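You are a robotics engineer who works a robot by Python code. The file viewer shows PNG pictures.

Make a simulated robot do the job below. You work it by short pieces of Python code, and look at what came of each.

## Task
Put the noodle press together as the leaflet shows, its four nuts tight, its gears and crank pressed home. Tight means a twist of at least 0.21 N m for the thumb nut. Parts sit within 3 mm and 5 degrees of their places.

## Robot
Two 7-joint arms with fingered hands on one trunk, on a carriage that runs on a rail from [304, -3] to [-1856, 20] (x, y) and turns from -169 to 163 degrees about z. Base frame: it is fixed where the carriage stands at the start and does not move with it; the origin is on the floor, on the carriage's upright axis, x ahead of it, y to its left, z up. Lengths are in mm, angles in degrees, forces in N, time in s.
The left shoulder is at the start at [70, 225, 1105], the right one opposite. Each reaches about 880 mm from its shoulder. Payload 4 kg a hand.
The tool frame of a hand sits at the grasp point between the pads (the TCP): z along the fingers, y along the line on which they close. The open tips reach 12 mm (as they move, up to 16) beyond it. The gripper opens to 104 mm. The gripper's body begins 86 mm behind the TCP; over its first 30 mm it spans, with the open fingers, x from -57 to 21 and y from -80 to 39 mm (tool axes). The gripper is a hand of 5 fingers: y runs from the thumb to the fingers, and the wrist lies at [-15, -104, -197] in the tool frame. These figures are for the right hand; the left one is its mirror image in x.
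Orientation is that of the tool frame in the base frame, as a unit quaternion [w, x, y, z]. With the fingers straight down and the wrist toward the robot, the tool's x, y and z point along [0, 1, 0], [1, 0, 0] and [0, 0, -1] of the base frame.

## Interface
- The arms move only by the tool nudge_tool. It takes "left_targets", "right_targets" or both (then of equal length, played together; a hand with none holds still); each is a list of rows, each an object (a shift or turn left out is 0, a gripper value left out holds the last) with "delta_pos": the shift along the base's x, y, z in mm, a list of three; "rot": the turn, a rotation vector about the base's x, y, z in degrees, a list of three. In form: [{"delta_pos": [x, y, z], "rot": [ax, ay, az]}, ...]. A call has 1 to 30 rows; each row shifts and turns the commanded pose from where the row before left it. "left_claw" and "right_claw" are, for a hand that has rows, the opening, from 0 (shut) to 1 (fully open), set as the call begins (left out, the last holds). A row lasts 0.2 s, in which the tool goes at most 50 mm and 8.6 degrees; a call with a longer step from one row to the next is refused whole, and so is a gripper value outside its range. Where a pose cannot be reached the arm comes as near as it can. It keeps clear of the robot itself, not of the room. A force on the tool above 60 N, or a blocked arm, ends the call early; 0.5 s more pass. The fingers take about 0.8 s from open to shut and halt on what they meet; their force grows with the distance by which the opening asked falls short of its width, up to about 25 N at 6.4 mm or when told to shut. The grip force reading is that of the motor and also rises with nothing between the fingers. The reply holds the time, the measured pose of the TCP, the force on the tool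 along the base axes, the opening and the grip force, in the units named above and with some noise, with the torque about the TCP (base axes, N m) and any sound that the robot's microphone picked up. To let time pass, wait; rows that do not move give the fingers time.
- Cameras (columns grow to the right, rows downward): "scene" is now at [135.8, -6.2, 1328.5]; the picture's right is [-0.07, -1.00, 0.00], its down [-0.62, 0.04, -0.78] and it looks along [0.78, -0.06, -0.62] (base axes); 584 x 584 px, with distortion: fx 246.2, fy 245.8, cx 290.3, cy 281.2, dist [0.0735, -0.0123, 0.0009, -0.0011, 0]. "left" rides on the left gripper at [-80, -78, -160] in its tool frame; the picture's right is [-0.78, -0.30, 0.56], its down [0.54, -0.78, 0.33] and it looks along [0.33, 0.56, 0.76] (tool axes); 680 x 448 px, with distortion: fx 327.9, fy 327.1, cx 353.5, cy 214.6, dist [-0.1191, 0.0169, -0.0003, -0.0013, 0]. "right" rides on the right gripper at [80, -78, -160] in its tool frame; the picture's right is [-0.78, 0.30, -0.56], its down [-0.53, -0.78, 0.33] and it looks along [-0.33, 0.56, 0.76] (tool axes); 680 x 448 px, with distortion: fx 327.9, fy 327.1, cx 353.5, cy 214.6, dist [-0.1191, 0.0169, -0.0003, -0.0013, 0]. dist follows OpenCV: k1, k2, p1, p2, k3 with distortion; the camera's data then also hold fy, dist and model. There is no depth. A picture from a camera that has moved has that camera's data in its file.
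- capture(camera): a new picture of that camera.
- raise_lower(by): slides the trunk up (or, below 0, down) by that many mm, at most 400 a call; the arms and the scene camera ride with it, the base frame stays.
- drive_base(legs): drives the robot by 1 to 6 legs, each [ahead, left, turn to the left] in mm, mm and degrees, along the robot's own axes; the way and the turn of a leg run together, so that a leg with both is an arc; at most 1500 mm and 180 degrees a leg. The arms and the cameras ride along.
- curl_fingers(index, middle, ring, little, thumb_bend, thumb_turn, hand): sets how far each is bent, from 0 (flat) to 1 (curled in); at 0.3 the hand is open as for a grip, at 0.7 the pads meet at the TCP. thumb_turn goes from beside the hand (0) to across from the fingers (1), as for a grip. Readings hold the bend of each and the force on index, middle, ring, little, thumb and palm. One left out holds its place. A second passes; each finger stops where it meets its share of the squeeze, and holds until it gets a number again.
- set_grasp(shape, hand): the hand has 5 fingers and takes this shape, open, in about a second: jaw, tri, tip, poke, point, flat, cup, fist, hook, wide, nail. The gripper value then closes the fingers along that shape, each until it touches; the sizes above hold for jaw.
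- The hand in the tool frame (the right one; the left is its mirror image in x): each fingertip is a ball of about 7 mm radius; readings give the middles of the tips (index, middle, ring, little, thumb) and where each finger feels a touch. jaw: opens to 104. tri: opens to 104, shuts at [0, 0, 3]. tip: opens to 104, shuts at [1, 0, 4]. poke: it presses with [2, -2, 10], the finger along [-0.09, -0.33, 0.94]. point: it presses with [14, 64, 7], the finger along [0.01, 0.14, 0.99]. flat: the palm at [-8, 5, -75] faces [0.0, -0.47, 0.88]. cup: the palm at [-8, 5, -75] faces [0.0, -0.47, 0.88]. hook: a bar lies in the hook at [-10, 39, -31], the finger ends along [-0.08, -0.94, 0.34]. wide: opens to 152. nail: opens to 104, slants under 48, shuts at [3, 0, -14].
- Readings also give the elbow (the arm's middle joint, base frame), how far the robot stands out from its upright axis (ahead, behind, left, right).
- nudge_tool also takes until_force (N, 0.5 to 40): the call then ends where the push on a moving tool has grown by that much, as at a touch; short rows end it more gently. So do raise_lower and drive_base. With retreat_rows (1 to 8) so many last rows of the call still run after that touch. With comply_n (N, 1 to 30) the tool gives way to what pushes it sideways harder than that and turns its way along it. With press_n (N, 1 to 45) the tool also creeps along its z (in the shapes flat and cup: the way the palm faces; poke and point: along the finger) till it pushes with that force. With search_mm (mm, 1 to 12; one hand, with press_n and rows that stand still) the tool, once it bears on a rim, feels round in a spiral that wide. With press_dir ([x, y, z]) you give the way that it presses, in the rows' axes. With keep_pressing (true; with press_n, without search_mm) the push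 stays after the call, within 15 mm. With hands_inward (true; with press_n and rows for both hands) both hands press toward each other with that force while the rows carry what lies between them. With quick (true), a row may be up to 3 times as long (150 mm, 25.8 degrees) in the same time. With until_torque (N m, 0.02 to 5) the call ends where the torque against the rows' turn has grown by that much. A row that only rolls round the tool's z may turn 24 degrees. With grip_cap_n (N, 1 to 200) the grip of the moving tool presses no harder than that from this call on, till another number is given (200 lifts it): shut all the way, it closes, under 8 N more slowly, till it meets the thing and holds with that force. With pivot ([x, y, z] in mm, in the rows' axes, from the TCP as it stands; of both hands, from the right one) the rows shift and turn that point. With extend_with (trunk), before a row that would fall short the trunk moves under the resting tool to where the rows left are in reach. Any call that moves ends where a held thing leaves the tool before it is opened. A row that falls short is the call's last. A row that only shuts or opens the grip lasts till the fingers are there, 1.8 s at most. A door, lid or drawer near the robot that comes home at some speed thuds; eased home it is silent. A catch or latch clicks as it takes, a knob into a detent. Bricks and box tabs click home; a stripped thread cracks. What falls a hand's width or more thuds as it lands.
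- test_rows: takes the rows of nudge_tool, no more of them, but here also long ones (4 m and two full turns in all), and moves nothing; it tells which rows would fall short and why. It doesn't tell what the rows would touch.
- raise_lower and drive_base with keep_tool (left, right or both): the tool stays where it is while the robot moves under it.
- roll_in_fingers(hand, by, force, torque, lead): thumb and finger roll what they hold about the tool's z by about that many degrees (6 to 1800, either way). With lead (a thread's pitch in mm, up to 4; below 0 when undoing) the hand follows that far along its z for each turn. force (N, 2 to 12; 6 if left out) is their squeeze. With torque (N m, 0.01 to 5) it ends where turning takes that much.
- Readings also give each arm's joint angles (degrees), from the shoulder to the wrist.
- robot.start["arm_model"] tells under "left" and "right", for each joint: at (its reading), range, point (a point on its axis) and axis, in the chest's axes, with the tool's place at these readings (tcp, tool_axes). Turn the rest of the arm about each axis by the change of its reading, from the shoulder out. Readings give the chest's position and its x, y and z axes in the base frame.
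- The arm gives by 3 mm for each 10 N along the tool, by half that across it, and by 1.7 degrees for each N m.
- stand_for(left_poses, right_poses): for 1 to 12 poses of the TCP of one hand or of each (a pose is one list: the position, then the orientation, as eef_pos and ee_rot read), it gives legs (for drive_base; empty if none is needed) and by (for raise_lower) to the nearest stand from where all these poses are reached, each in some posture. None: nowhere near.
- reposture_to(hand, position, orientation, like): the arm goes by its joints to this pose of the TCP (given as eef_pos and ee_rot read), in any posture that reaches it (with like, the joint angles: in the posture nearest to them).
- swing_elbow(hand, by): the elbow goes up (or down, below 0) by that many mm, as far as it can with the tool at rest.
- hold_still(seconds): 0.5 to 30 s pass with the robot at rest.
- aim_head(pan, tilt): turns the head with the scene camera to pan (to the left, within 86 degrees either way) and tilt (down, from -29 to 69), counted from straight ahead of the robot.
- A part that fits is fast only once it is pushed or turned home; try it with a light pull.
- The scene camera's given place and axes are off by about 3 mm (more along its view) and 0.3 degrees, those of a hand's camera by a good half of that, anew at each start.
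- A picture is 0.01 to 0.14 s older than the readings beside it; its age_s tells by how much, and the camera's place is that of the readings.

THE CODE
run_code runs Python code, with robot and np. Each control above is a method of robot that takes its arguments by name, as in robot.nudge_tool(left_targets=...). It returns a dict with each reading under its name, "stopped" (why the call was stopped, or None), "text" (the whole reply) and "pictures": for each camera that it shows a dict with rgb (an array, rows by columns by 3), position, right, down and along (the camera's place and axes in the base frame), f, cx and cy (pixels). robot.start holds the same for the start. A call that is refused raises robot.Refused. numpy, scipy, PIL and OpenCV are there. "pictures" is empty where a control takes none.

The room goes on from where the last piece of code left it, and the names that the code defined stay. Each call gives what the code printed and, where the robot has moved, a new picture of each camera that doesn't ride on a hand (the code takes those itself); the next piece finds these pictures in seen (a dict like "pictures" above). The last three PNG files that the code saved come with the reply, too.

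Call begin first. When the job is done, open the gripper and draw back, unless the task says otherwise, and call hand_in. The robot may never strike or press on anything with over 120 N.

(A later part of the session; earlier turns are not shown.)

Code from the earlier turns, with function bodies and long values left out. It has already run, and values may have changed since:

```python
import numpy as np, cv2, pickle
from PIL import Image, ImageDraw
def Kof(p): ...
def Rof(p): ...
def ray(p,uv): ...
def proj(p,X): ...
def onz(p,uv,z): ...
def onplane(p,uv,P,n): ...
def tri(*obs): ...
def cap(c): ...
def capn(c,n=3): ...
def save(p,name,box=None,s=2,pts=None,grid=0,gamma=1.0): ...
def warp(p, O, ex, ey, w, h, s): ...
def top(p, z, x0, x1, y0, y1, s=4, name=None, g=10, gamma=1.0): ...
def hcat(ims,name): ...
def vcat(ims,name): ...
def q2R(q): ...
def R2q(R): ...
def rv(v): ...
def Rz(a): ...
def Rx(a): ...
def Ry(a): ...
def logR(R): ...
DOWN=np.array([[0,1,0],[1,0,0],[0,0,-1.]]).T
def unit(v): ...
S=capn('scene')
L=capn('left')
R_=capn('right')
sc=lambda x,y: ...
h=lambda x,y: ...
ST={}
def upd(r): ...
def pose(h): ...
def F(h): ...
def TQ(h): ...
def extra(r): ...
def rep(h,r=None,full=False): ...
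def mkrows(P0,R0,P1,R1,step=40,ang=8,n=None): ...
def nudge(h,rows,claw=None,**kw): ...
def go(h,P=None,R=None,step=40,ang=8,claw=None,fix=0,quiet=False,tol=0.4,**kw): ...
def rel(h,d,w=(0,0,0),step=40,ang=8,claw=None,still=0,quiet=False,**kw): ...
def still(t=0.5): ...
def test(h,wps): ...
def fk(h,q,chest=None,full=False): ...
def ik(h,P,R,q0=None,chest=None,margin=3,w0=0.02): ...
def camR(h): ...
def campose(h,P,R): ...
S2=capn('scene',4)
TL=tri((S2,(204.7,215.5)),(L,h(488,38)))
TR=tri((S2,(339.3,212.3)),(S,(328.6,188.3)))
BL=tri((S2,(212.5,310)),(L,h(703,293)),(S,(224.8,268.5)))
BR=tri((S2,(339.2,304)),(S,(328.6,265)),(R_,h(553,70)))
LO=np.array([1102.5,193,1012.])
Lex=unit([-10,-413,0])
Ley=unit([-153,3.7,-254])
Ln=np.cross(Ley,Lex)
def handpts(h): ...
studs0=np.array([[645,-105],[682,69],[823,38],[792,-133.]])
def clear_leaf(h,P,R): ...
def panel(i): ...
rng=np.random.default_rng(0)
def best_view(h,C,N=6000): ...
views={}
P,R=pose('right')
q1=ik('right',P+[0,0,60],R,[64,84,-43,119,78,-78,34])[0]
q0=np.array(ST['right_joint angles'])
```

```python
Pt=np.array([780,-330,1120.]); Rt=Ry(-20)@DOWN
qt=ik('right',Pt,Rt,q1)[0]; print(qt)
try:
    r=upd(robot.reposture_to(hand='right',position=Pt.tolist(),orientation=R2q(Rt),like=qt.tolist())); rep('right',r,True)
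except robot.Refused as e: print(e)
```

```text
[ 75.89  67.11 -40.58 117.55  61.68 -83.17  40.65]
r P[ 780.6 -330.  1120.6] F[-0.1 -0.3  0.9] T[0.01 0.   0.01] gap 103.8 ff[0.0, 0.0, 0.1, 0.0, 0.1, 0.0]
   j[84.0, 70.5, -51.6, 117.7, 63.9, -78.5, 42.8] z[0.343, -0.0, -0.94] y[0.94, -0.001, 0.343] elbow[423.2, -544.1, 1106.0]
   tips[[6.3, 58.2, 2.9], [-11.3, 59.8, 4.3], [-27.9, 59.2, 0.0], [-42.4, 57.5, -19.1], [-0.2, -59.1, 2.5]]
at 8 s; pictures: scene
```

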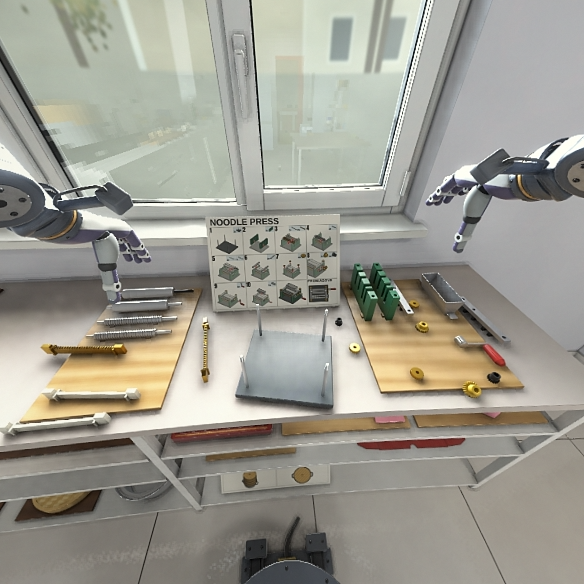

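```python
Rv=rv([-13.5,-40,-6])@DOWN
P=views[3][1]+Ln*25
print(clear_leaf('right',P,Rv))
go('right',P,Rv); still(0.5)
V=capn('right',4); save(V,'a',s=2)
Image.fromarray(warp(V,LO,Lex,Ley,415,297,4)).save('b.png')
```

```text
57.54153232202691
r P[1001.1 -222.4 1028.8] F[-0.3  0.1  0.4] T[ 0.   -0.01  0.03] gap 103.8 ff[0.0, 0.1, 0.0, 0.1, 0.0, 0.0]
   STOP=None :: right joints allow a turn about the tool's z of: [130.0, -150.0]
   off by 4.6 mm 0.3 deg [77.2, 35.8, -70.4, 88.9, 7.9, -66.1, 60.7]
at 10 s; pictures: scene, a.png, b.png
```

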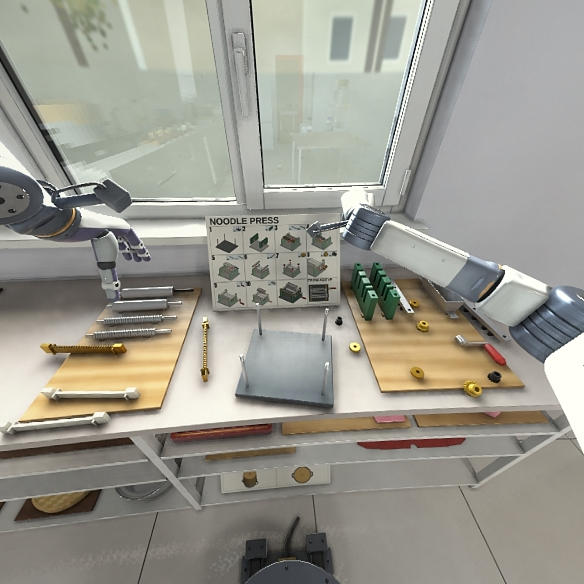

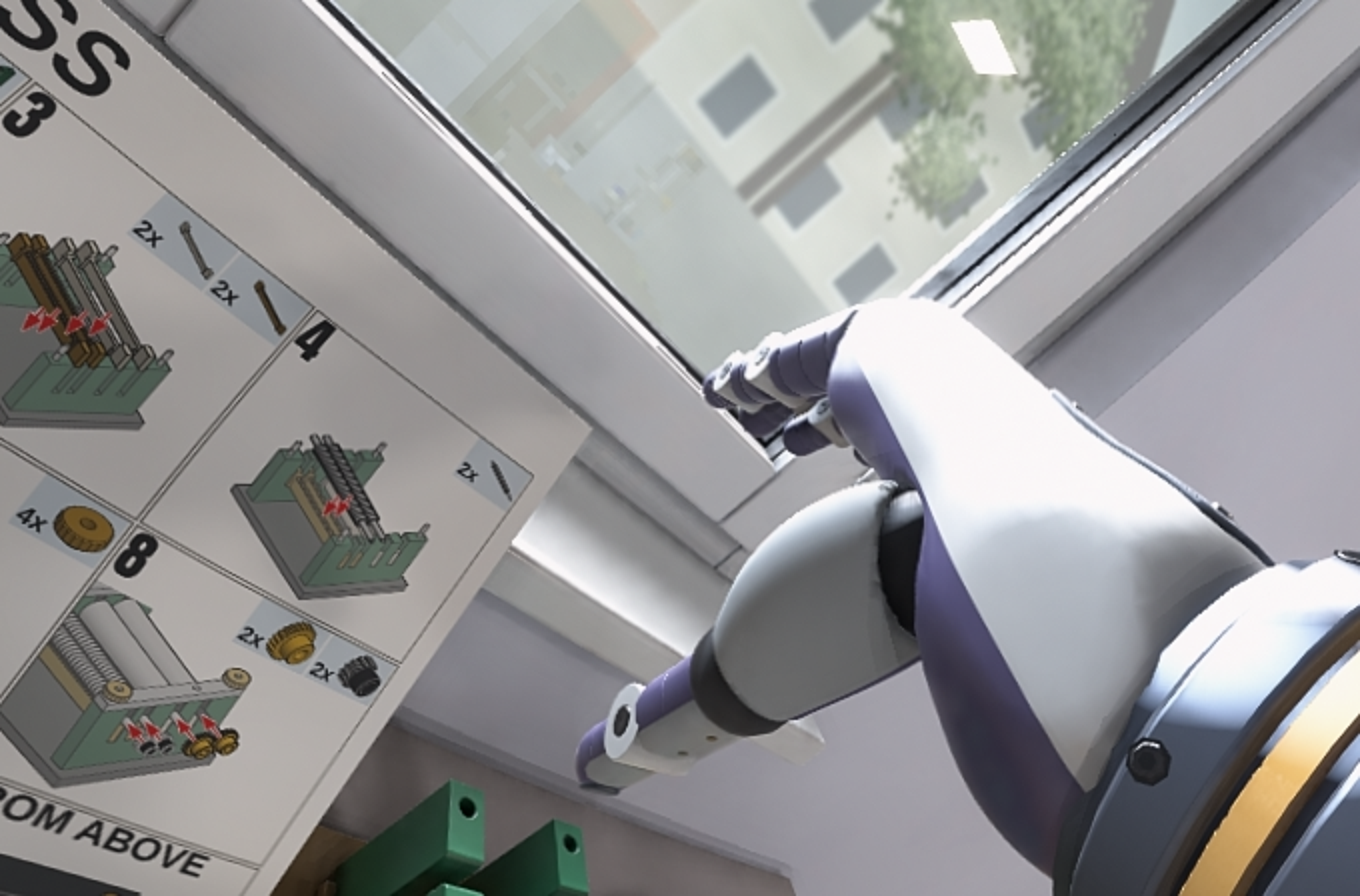

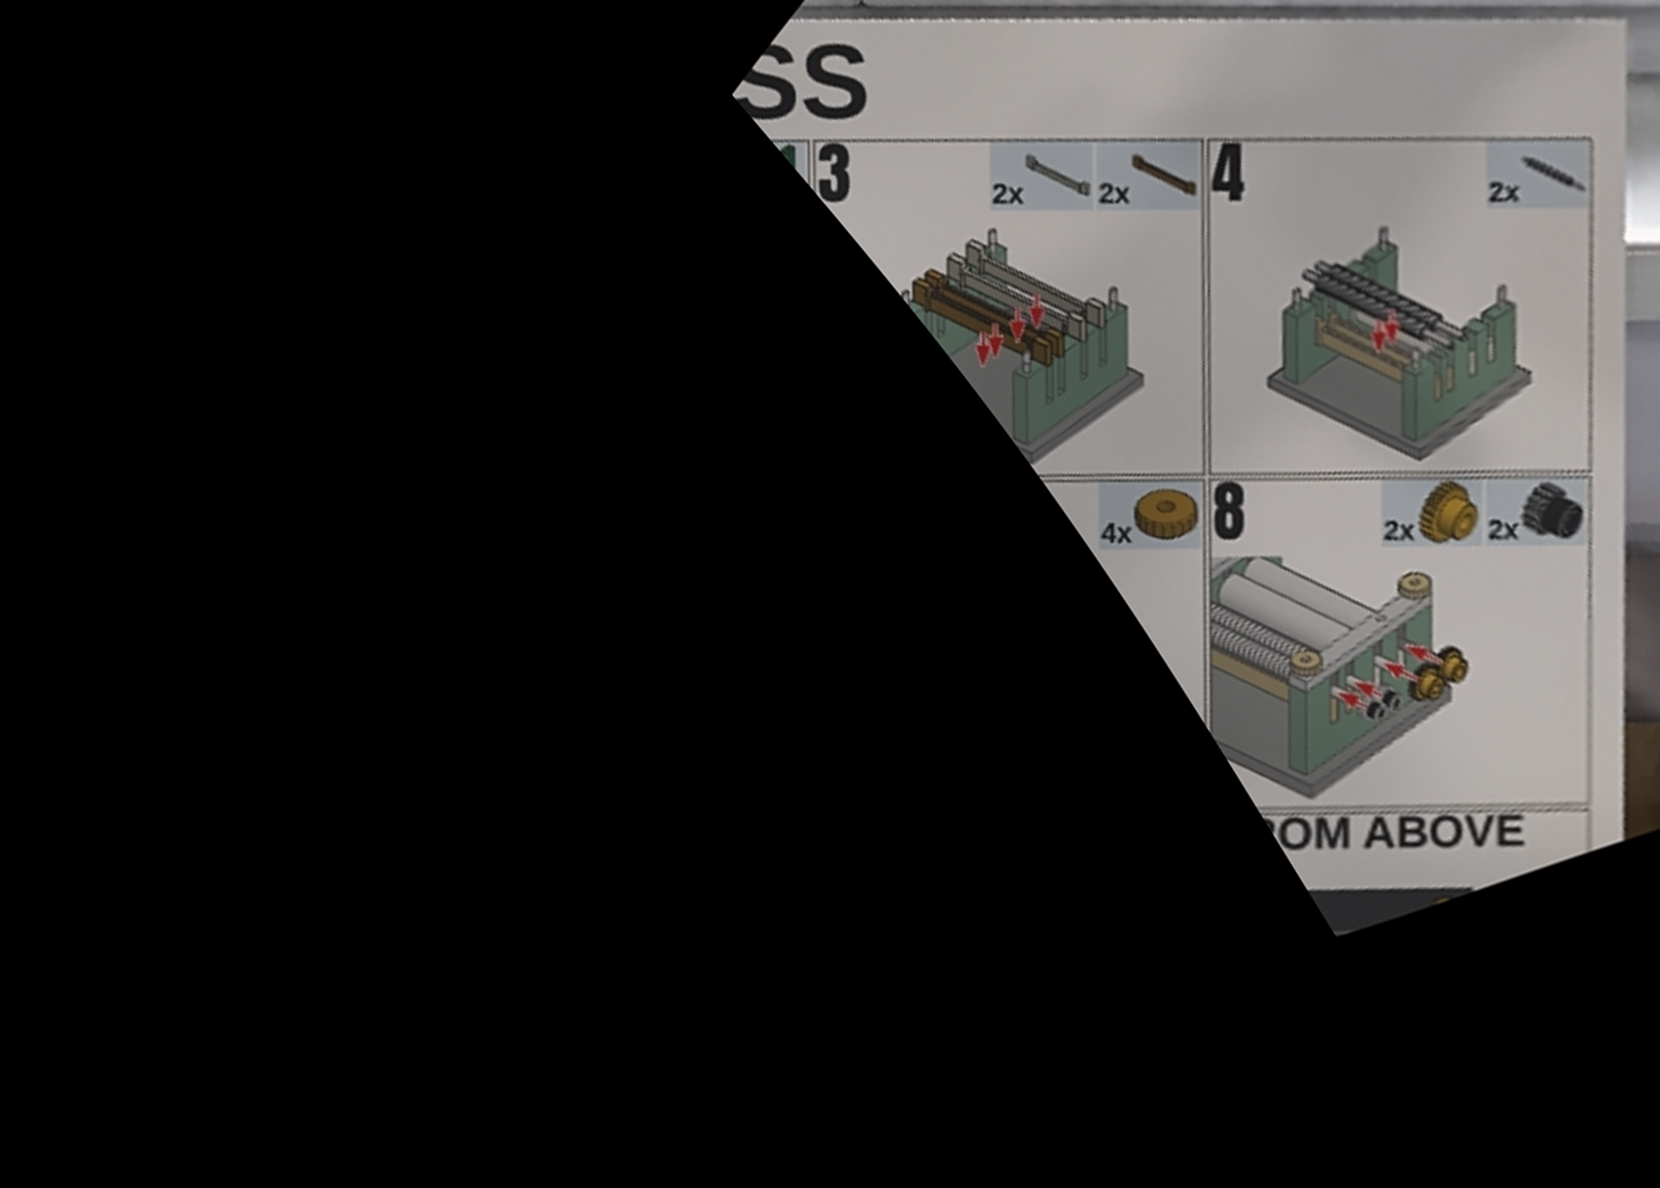

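```python
go('left',[700,400,1060],DOWN)
LV={}
P3=views[3][1]+Ln*10
def shot(i,P,R):
    print(i,'clear',clear_leaf('right',P,R))
    assert clear_leaf('right',P,R)>22
    go('right',P,R,quiet=True); still(0.5); LV[i]=capn('right',5)
def pan(i,s=8,V=None):
    r_,c_=divmod(i,4)
    a=warp(V or LV[i],LO+Lex*(7+97.5*c_-2)+Ley*(33+84*r_-2),Lex,Ley,103,90,s).astype(float)
    m=np.percentile(a,90); a=np.clip(a*225/m,0,255).astype(np.uint8)
    return Image.fromarray(a)
for k in range(4): shot(3-k,P3-Lex*97.5*k,Rv)
for k in range(4): shot(4+k,P3-Lex*97.5*(3-k)+Ley*60+Ln*5,Rv)
hcat([pan(0),pan(1)],'a');hcat([pan(2),pan(3)],'b');hcat([pan(4),pan(5)],'c')
```

```text
l P[ 701.6  394.7 1063.5] F[ 0.  -0.3 -0.1] T[0.01 0.01 0.  ] gap 103.7 ff[0.0, 0.0, 0.1, 0.1, 0.1, 0.0]
   STOP=None :: left joints allow a turn about the tool's z of: [110.0, -50.0]
   off by 6.5 mm 0.2 deg [72.5, 82.8, -41.6, 115.6, 82.0, -87.4, 30.8]
3 clear 42.541532325634826
2 clear 42.541532325634954
r P[1012.  -125.2 1021.6] F[-0.4 -1.  -0.5] T[ 0.   -0.02  0.  ] gap 103.8 ff[0.0, 0.0, 0.0, 0.1, 0.1, 0.0]
   STOP=None :: right joints allow a turn about the tool's z of: [90.0, -130.0]
   off by 3.3 mm 0.1 deg [77.9, 21.6, -71.6, 80.7, 3.1, -71.3, 62.6]
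1 clear 42.54153232563488
0 clear 42.54153232563481
4 clear 47.54153232443225
5 clear 47.54153232443232
r P[978.1 -32.6 969.3] F[-0.3 -0.2  0.7] T[ 0.01  0.02 -0.01] gap 103.8 ff[0.0, 0.0, 0.0, 0.1, 0.1, 0.1]
   STOP=None :: right joints allow a turn about the tool's z of: [80.0, -140.0]
   off by 4.0 mm 0.2 deg [80.1, 12.0, -84.9, 79.2, 2.0, -79.2, 76.0]
6 clear 47.54153232443239
r P[ 980.9 -128.6  973.1] F[ 0.  -0.6 -0.4] T[ 0.03 -0.02 -0.01] gap 103.8 ff[0.0, 0.0, 0.0, 0.0, 0.0, 0.0]
   STOP=None :: right joints allow a turn about the tool's z of: [120.0, -160.0]
   off by 4.0 mm 0.5 deg [80.0, 26.5, -84.4, 88.7, 3.4, -73.8, 75.0]
7 clear 47.54153232443227
r P[ 971.4 -223.2  972.1] F[-0.7 -0.2  0. ] T[ 0.02 -0.01 -0.02] gap 103.8 ff[0.1, 0.0, 0.1, 0.1, 0.1, 0.0]
   STOP=None :: right joints allow a turn about the tool's z of: [160.0, -60.0]
   off by 4.1 mm 0.1 deg [79.0, 40.2, -83.1, 95.3, 4.5, -67.1, 73.8]
at 24 s; pictures: scene, a.png, b.png, c.png
```

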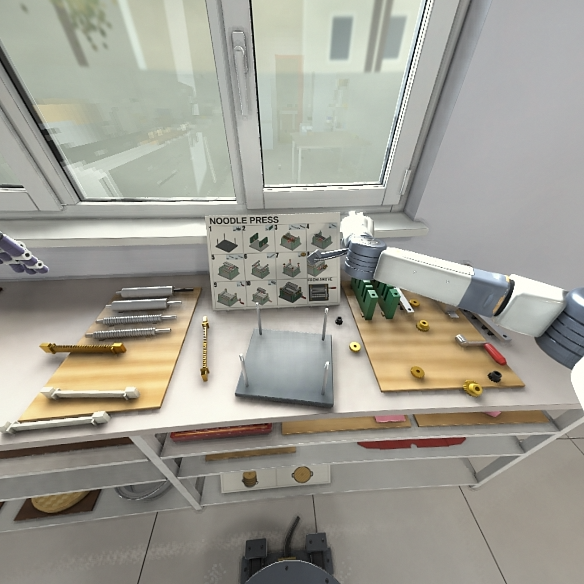

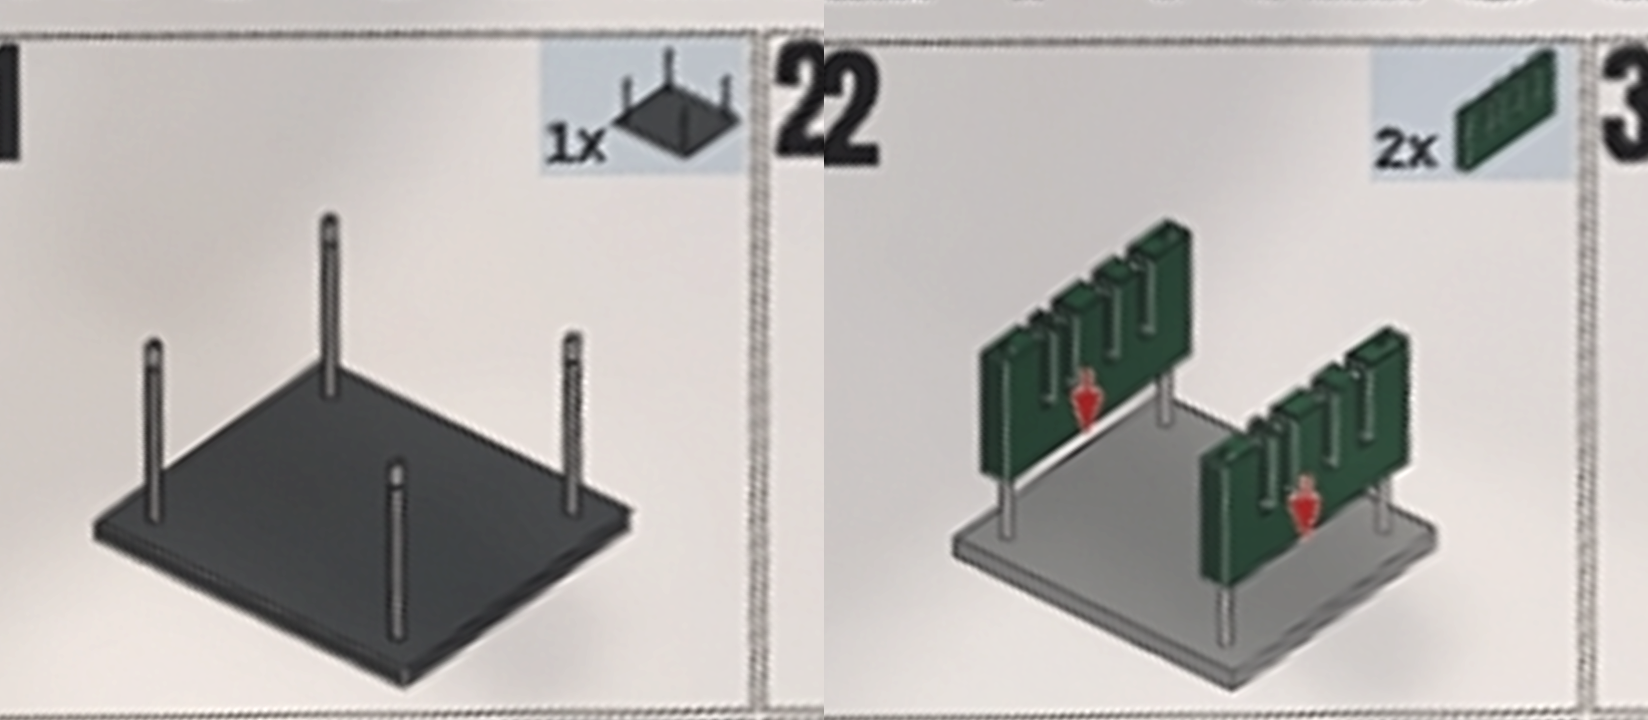

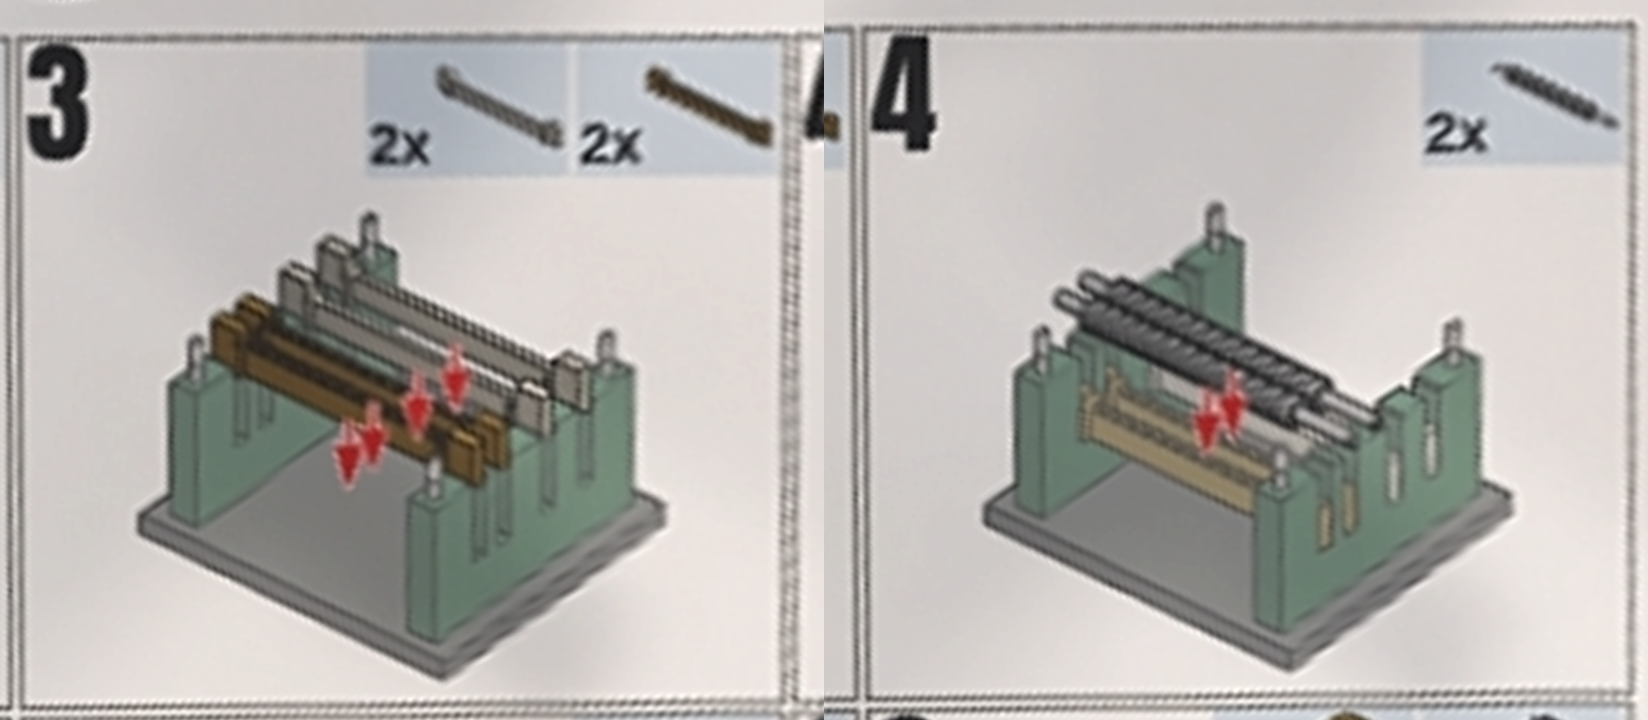

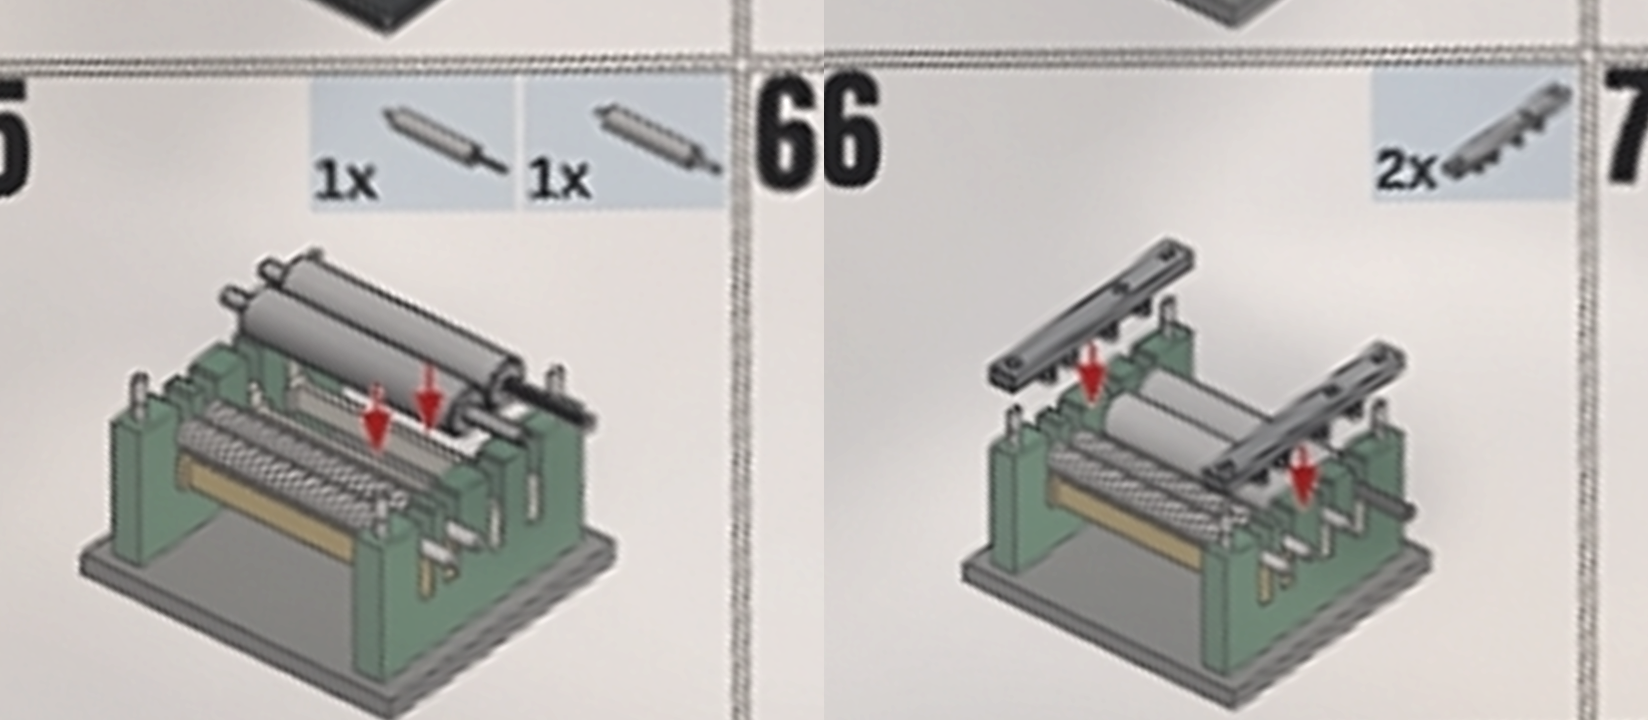

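```python
Rb=rv([-16,-22,-8])@DOWN
Pb=np.array([905,-205,945.])
for k in range(4):
    P=Pb-Lex*97.5*k
    print(clear_leaf('right',P,Rb), proj(campose('right',P,Rb),[panel(11-k),panel(11-k)+Ley*45-Lex*50,panel(11-k)+Ley*45+Lex*50]).tolist())
```

```text
75.55401851161172 [[172.39559793271337, 255.03299870038848], [82.08781484456347, 265.5836235003635], [190.03596026744364, 318.1778599153426]]
60.00841192873612 [[171.35172957891754, 254.4345328121349], [80.85653519138828, 264.9482726806865], [189.1022722549955, 317.7486866062401]]
47.71893522472667 [[170.30474913428642, 253.83379571774606], [79.62224308403137, 264.31057528736443], [188.16576540912638, 317.3177839432277]]
56.39313027342453 [[169.2546538364706, 253.2307807156362], [78.38493811682997, 263.67052757240134], [187.22643403087943, 316.88514487549253]]
at 24 s; pictures: none, as the robot has not moved
```

```python
Pb=np.array([915,-200,937.])
for k in range(4): shot(11-k,Pb-Lex*97.5*k,Rb)
def pan(i,s=8,V=None):
    r_,c_=divmod(i,4)
    a=warp(V or LV[i],LO+Lex*(5+97.5*c_-3)+Ley*(36+84*r_-2),Lex,Ley,106,94,s).astype(float)
    m=np.percentile(a,90); a=np.clip(a*225/m,0,255).astype(np.uint8)
    return Image.fromarray(a)
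hcat([pan(6),pan(7)],'a');hcat([pan(8),pan(9)],'b');hcat([pan(10),pan(11)],'c')
```

```text
11 clear 66.12912084855307
10 clear 66.1291208485531
9 clear 47.44234518998429
8 clear 63.18274414702415
at 30 s; pictures: scene, a.png, b.png, c.png
```

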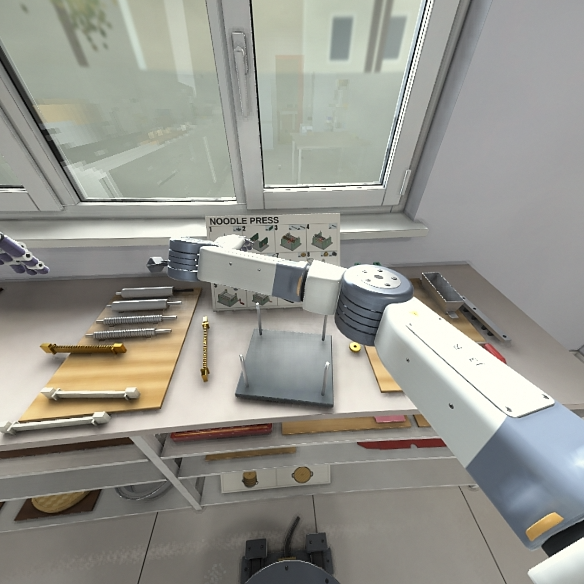

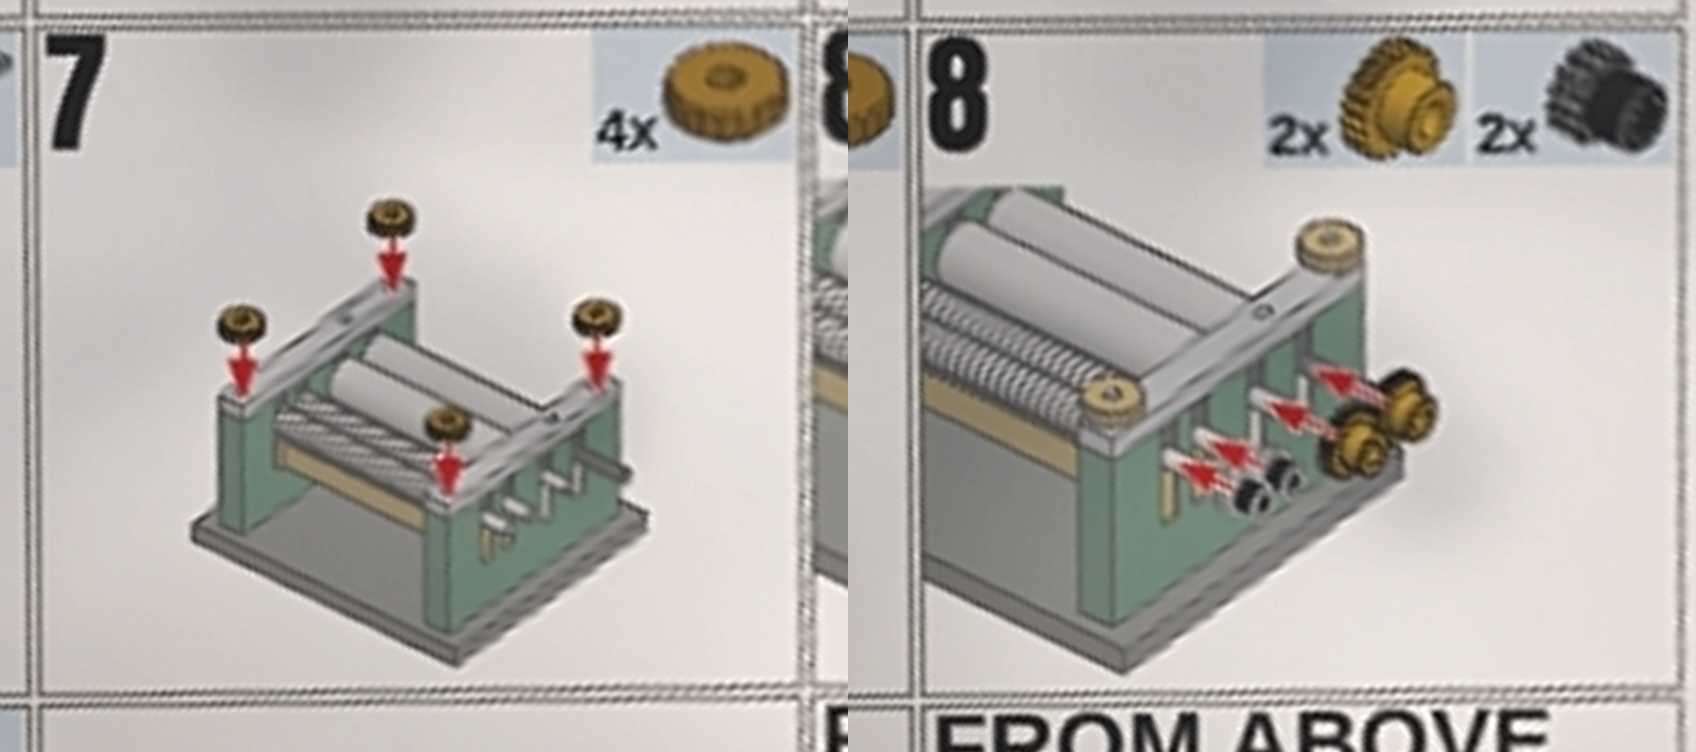

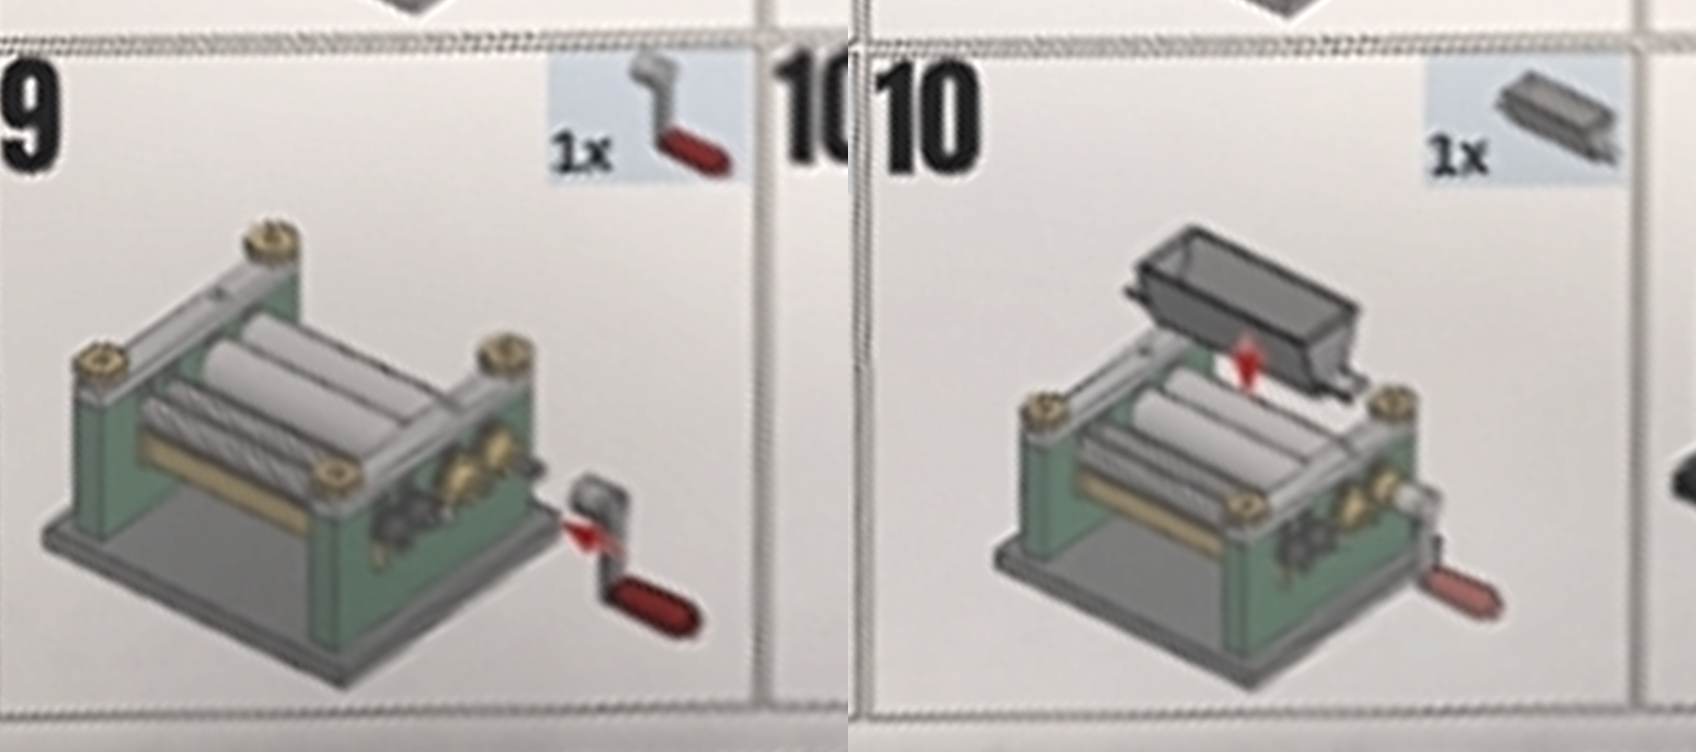

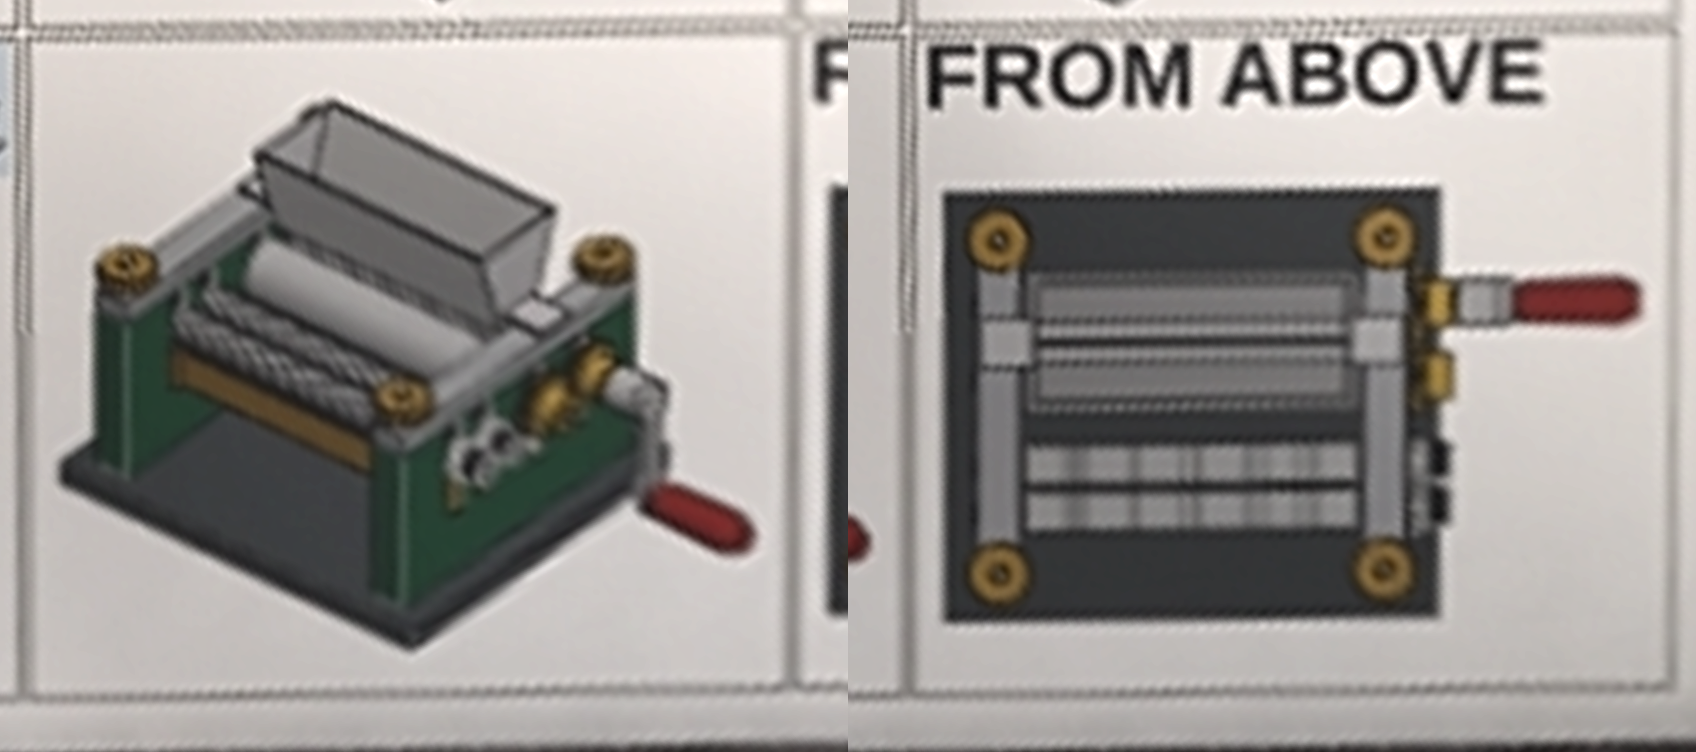

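```python
SV=[]
def snap(h,n=4,wait=0.5):
    if wait: still(wait)
    p=capn(h,n); p['h']=h; p['tool']=pose(h); SV.append(p); p['id']=len(SV)-1; return p
for i in sorted(LV): LV[i]['h']='right'
go('right',[800,0,990],DOWN,quiet=True)
go('right',[740,-100,950],DOWN,quiet=True); p0=snap('right')
go('right',[760,-380,930],DOWN,quiet=True); p1=snap('right')
go('right',[900,-420,930],DOWN,quiet=True); p2=snap('right')
save(p0,'a');save(p1,'b');save(p2,'c')
```

```text
r P[ 901.8 -418.   932.6] F[-0.5 -0.5  0.5] T[-0.01 -0.06  0.02] gap 103.8 ff[0.1, 0.1, 0.0, 0.0, 0.1, 0.0]
   STOP=None :: right joints allow a turn about the tool's z of: [120.0, -70.0]
   off by 3.7 mm 0.2 deg [73.3, 55.8, -58.9, 76.6, 66.4, -69.0, 16.7]
at 38 s; pictures: scene, a.png, b.png, c.png
```

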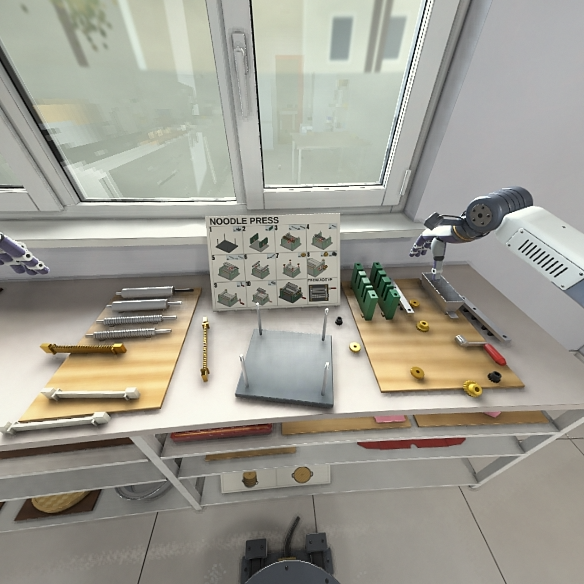

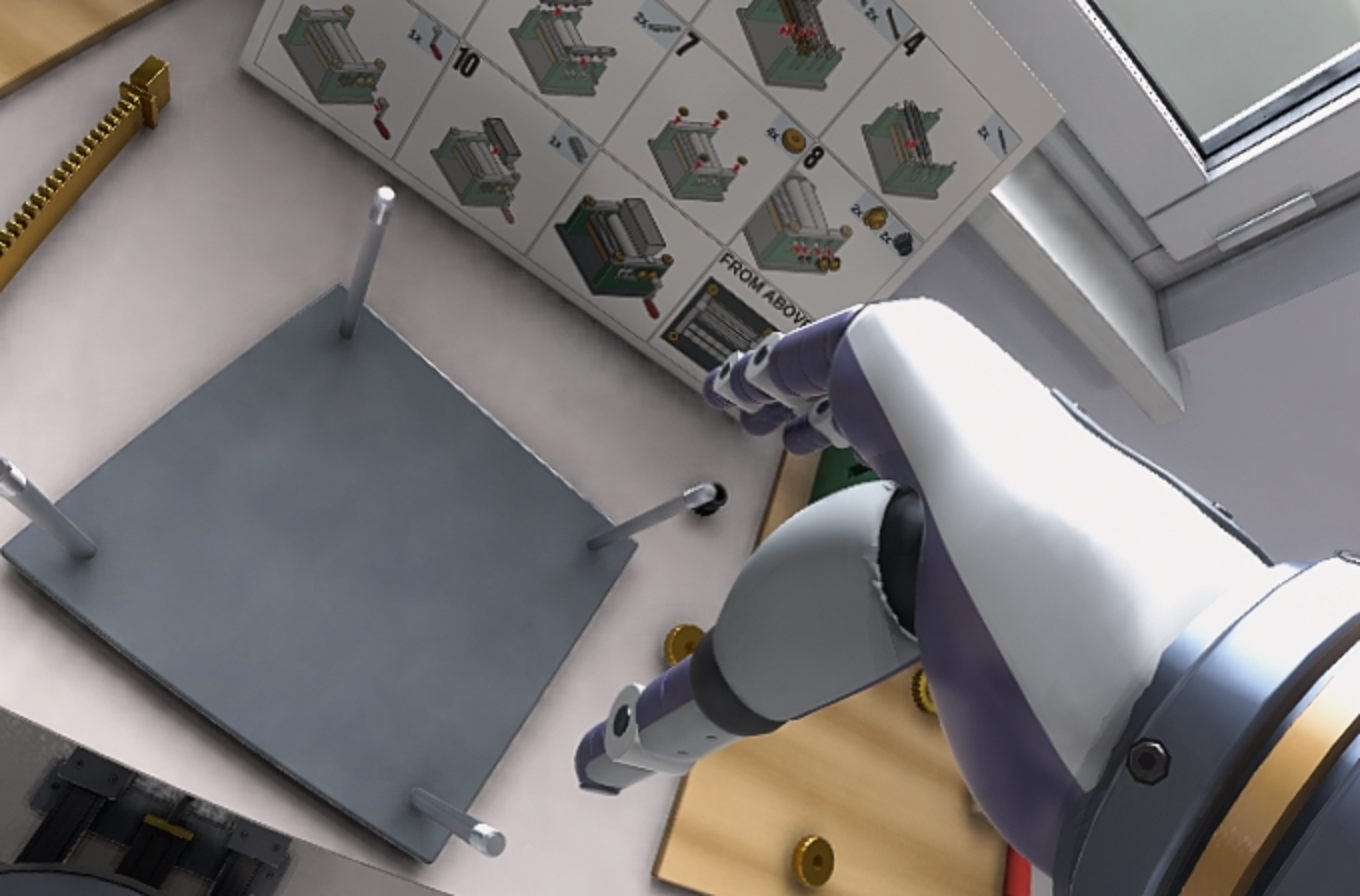

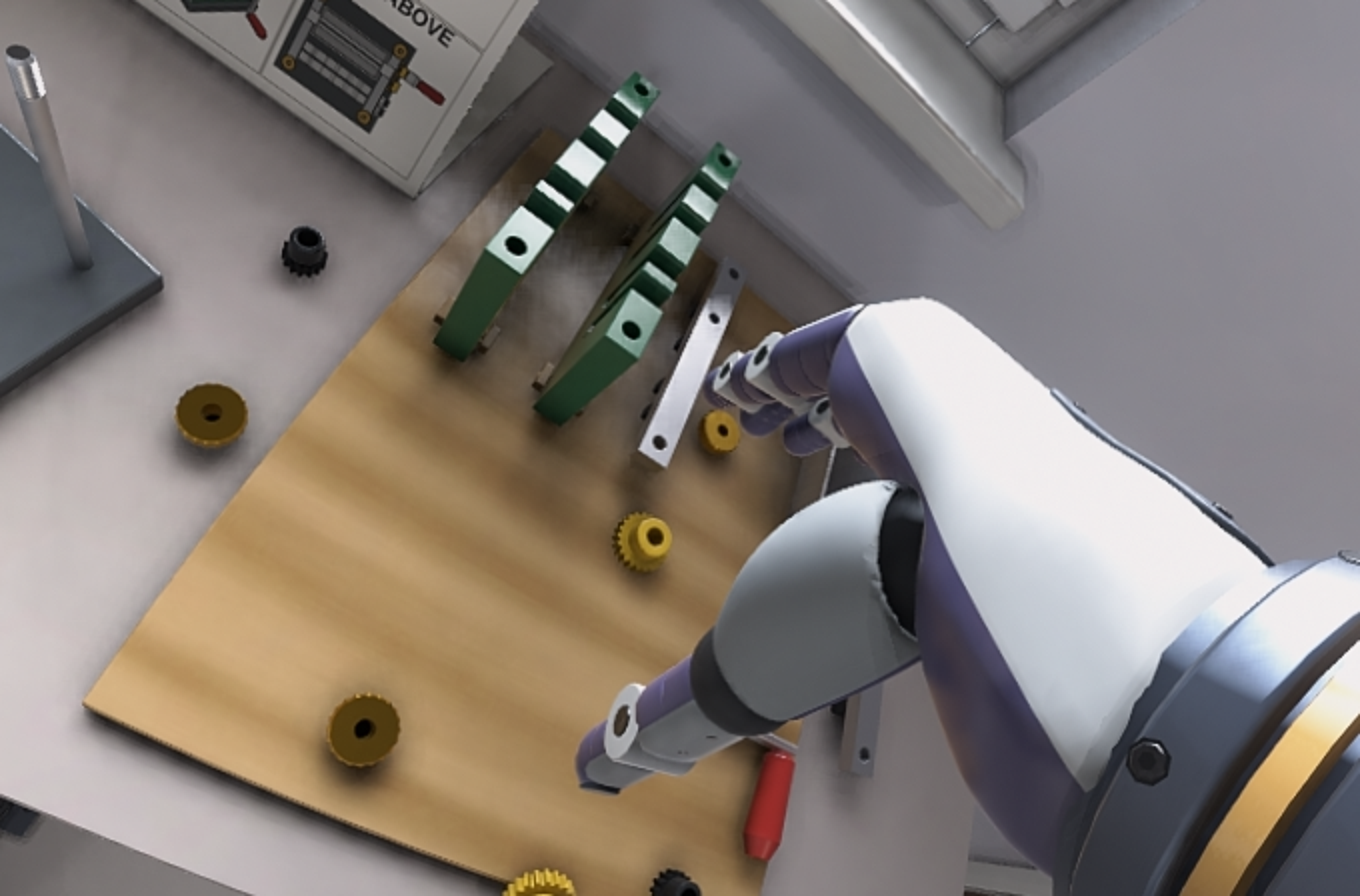

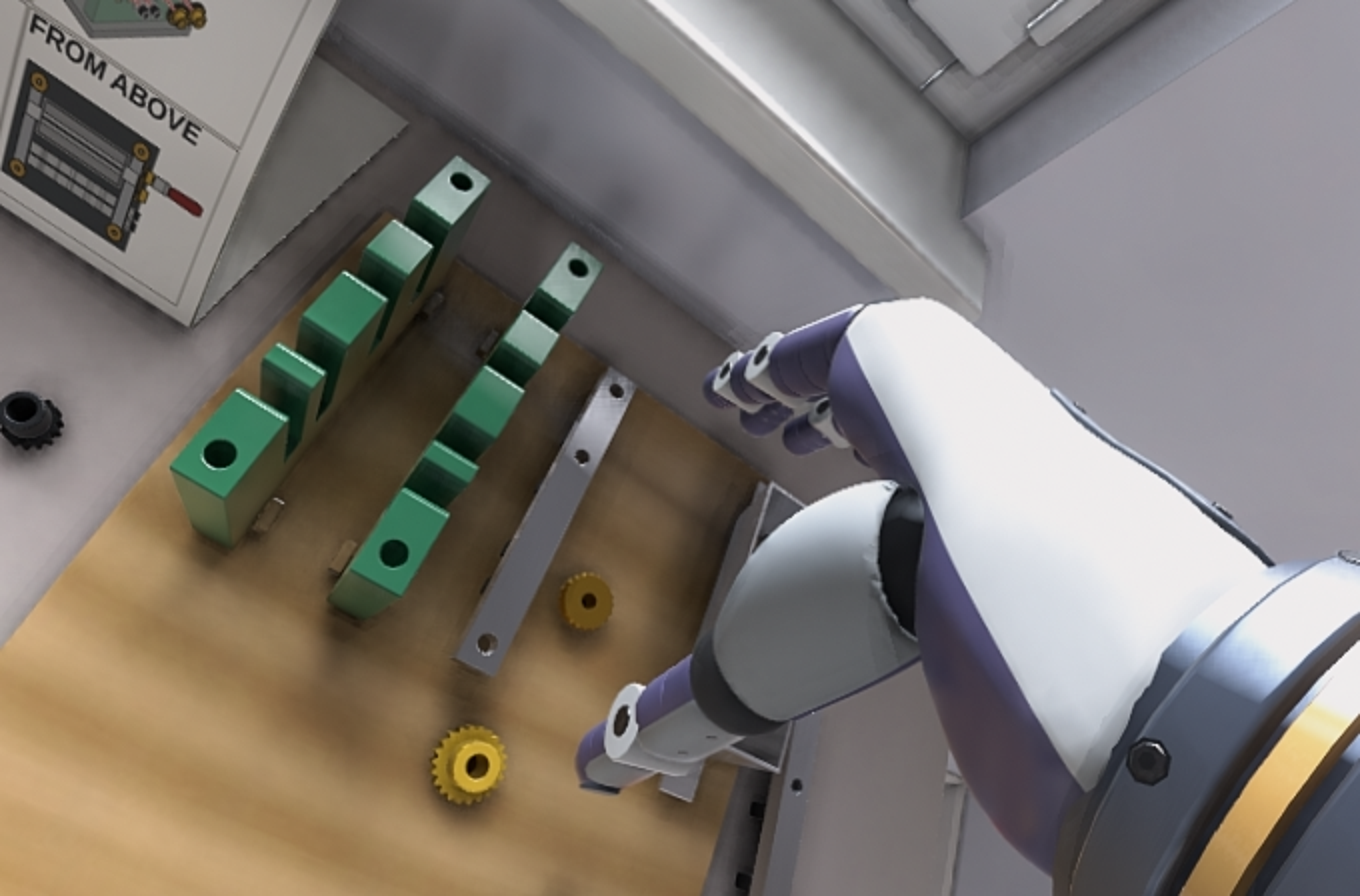

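```python
go('right',[900,-600,930],DOWN,quiet=True); p3=snap('right')
go('right',[740,-600,880],DOWN,quiet=True); p4=snap('right')
go('right',[780,-540,930],DOWN,quiet=True)
go('right',[860,-470,940],Rz(70)@DOWN,quiet=True); p5=snap('right')
save(p3,'a');save(p4,'b');save(p5,'c')
```

```text
r P[ 897.9 -603.2  926.9] F[-0.6  0.1  0.4] T[ 0.01  0.01 -0.01] gap 103.8 ff[0.0, 0.0, 0.0, 0.0, 0.1, 0.0]
   STOP=None :: right joints allow a turn about the tool's z of: [90.0, -10.0]
   off by 4.9 mm 0.2 deg [77.7, 54.8, -53.8, 40.6, 77.8, -66.3, -20.8]
r P[ 741.7 -599.5  882.9] F[ 0.8 -0.3  0.1] T[0.01 0.02 0.02] gap 103.8 ff[0.0, 0.1, 0.0, 0.1, 0.1, 0.0]
   STOP=None :: right joints allow a turn about the tool's z of: [180.0, -80.0]
   off by 3.4 mm 0.1 deg [56.0, 88.7, -59.1, 84.4, 93.4, -50.0, -6.3]
r P[ 861.1 -469.5  936.8] F[ 0.2  0.  -0.4] T[ 0.01  0.03 -0.01] gap 103.8 ff[0.0, 0.0, 0.1, 0.0, 0.0, 0.0]
   STOP=None :: right joints allow a turn about the tool's z of: [210.0, -10.0]
   off by 3.4 mm 0.2 deg [81.8, 45.0, -51.9, 32.6, 96.6, -98.2, -81.6]
at 46 s; pictures: scene, a.png, b.png, c.png
```

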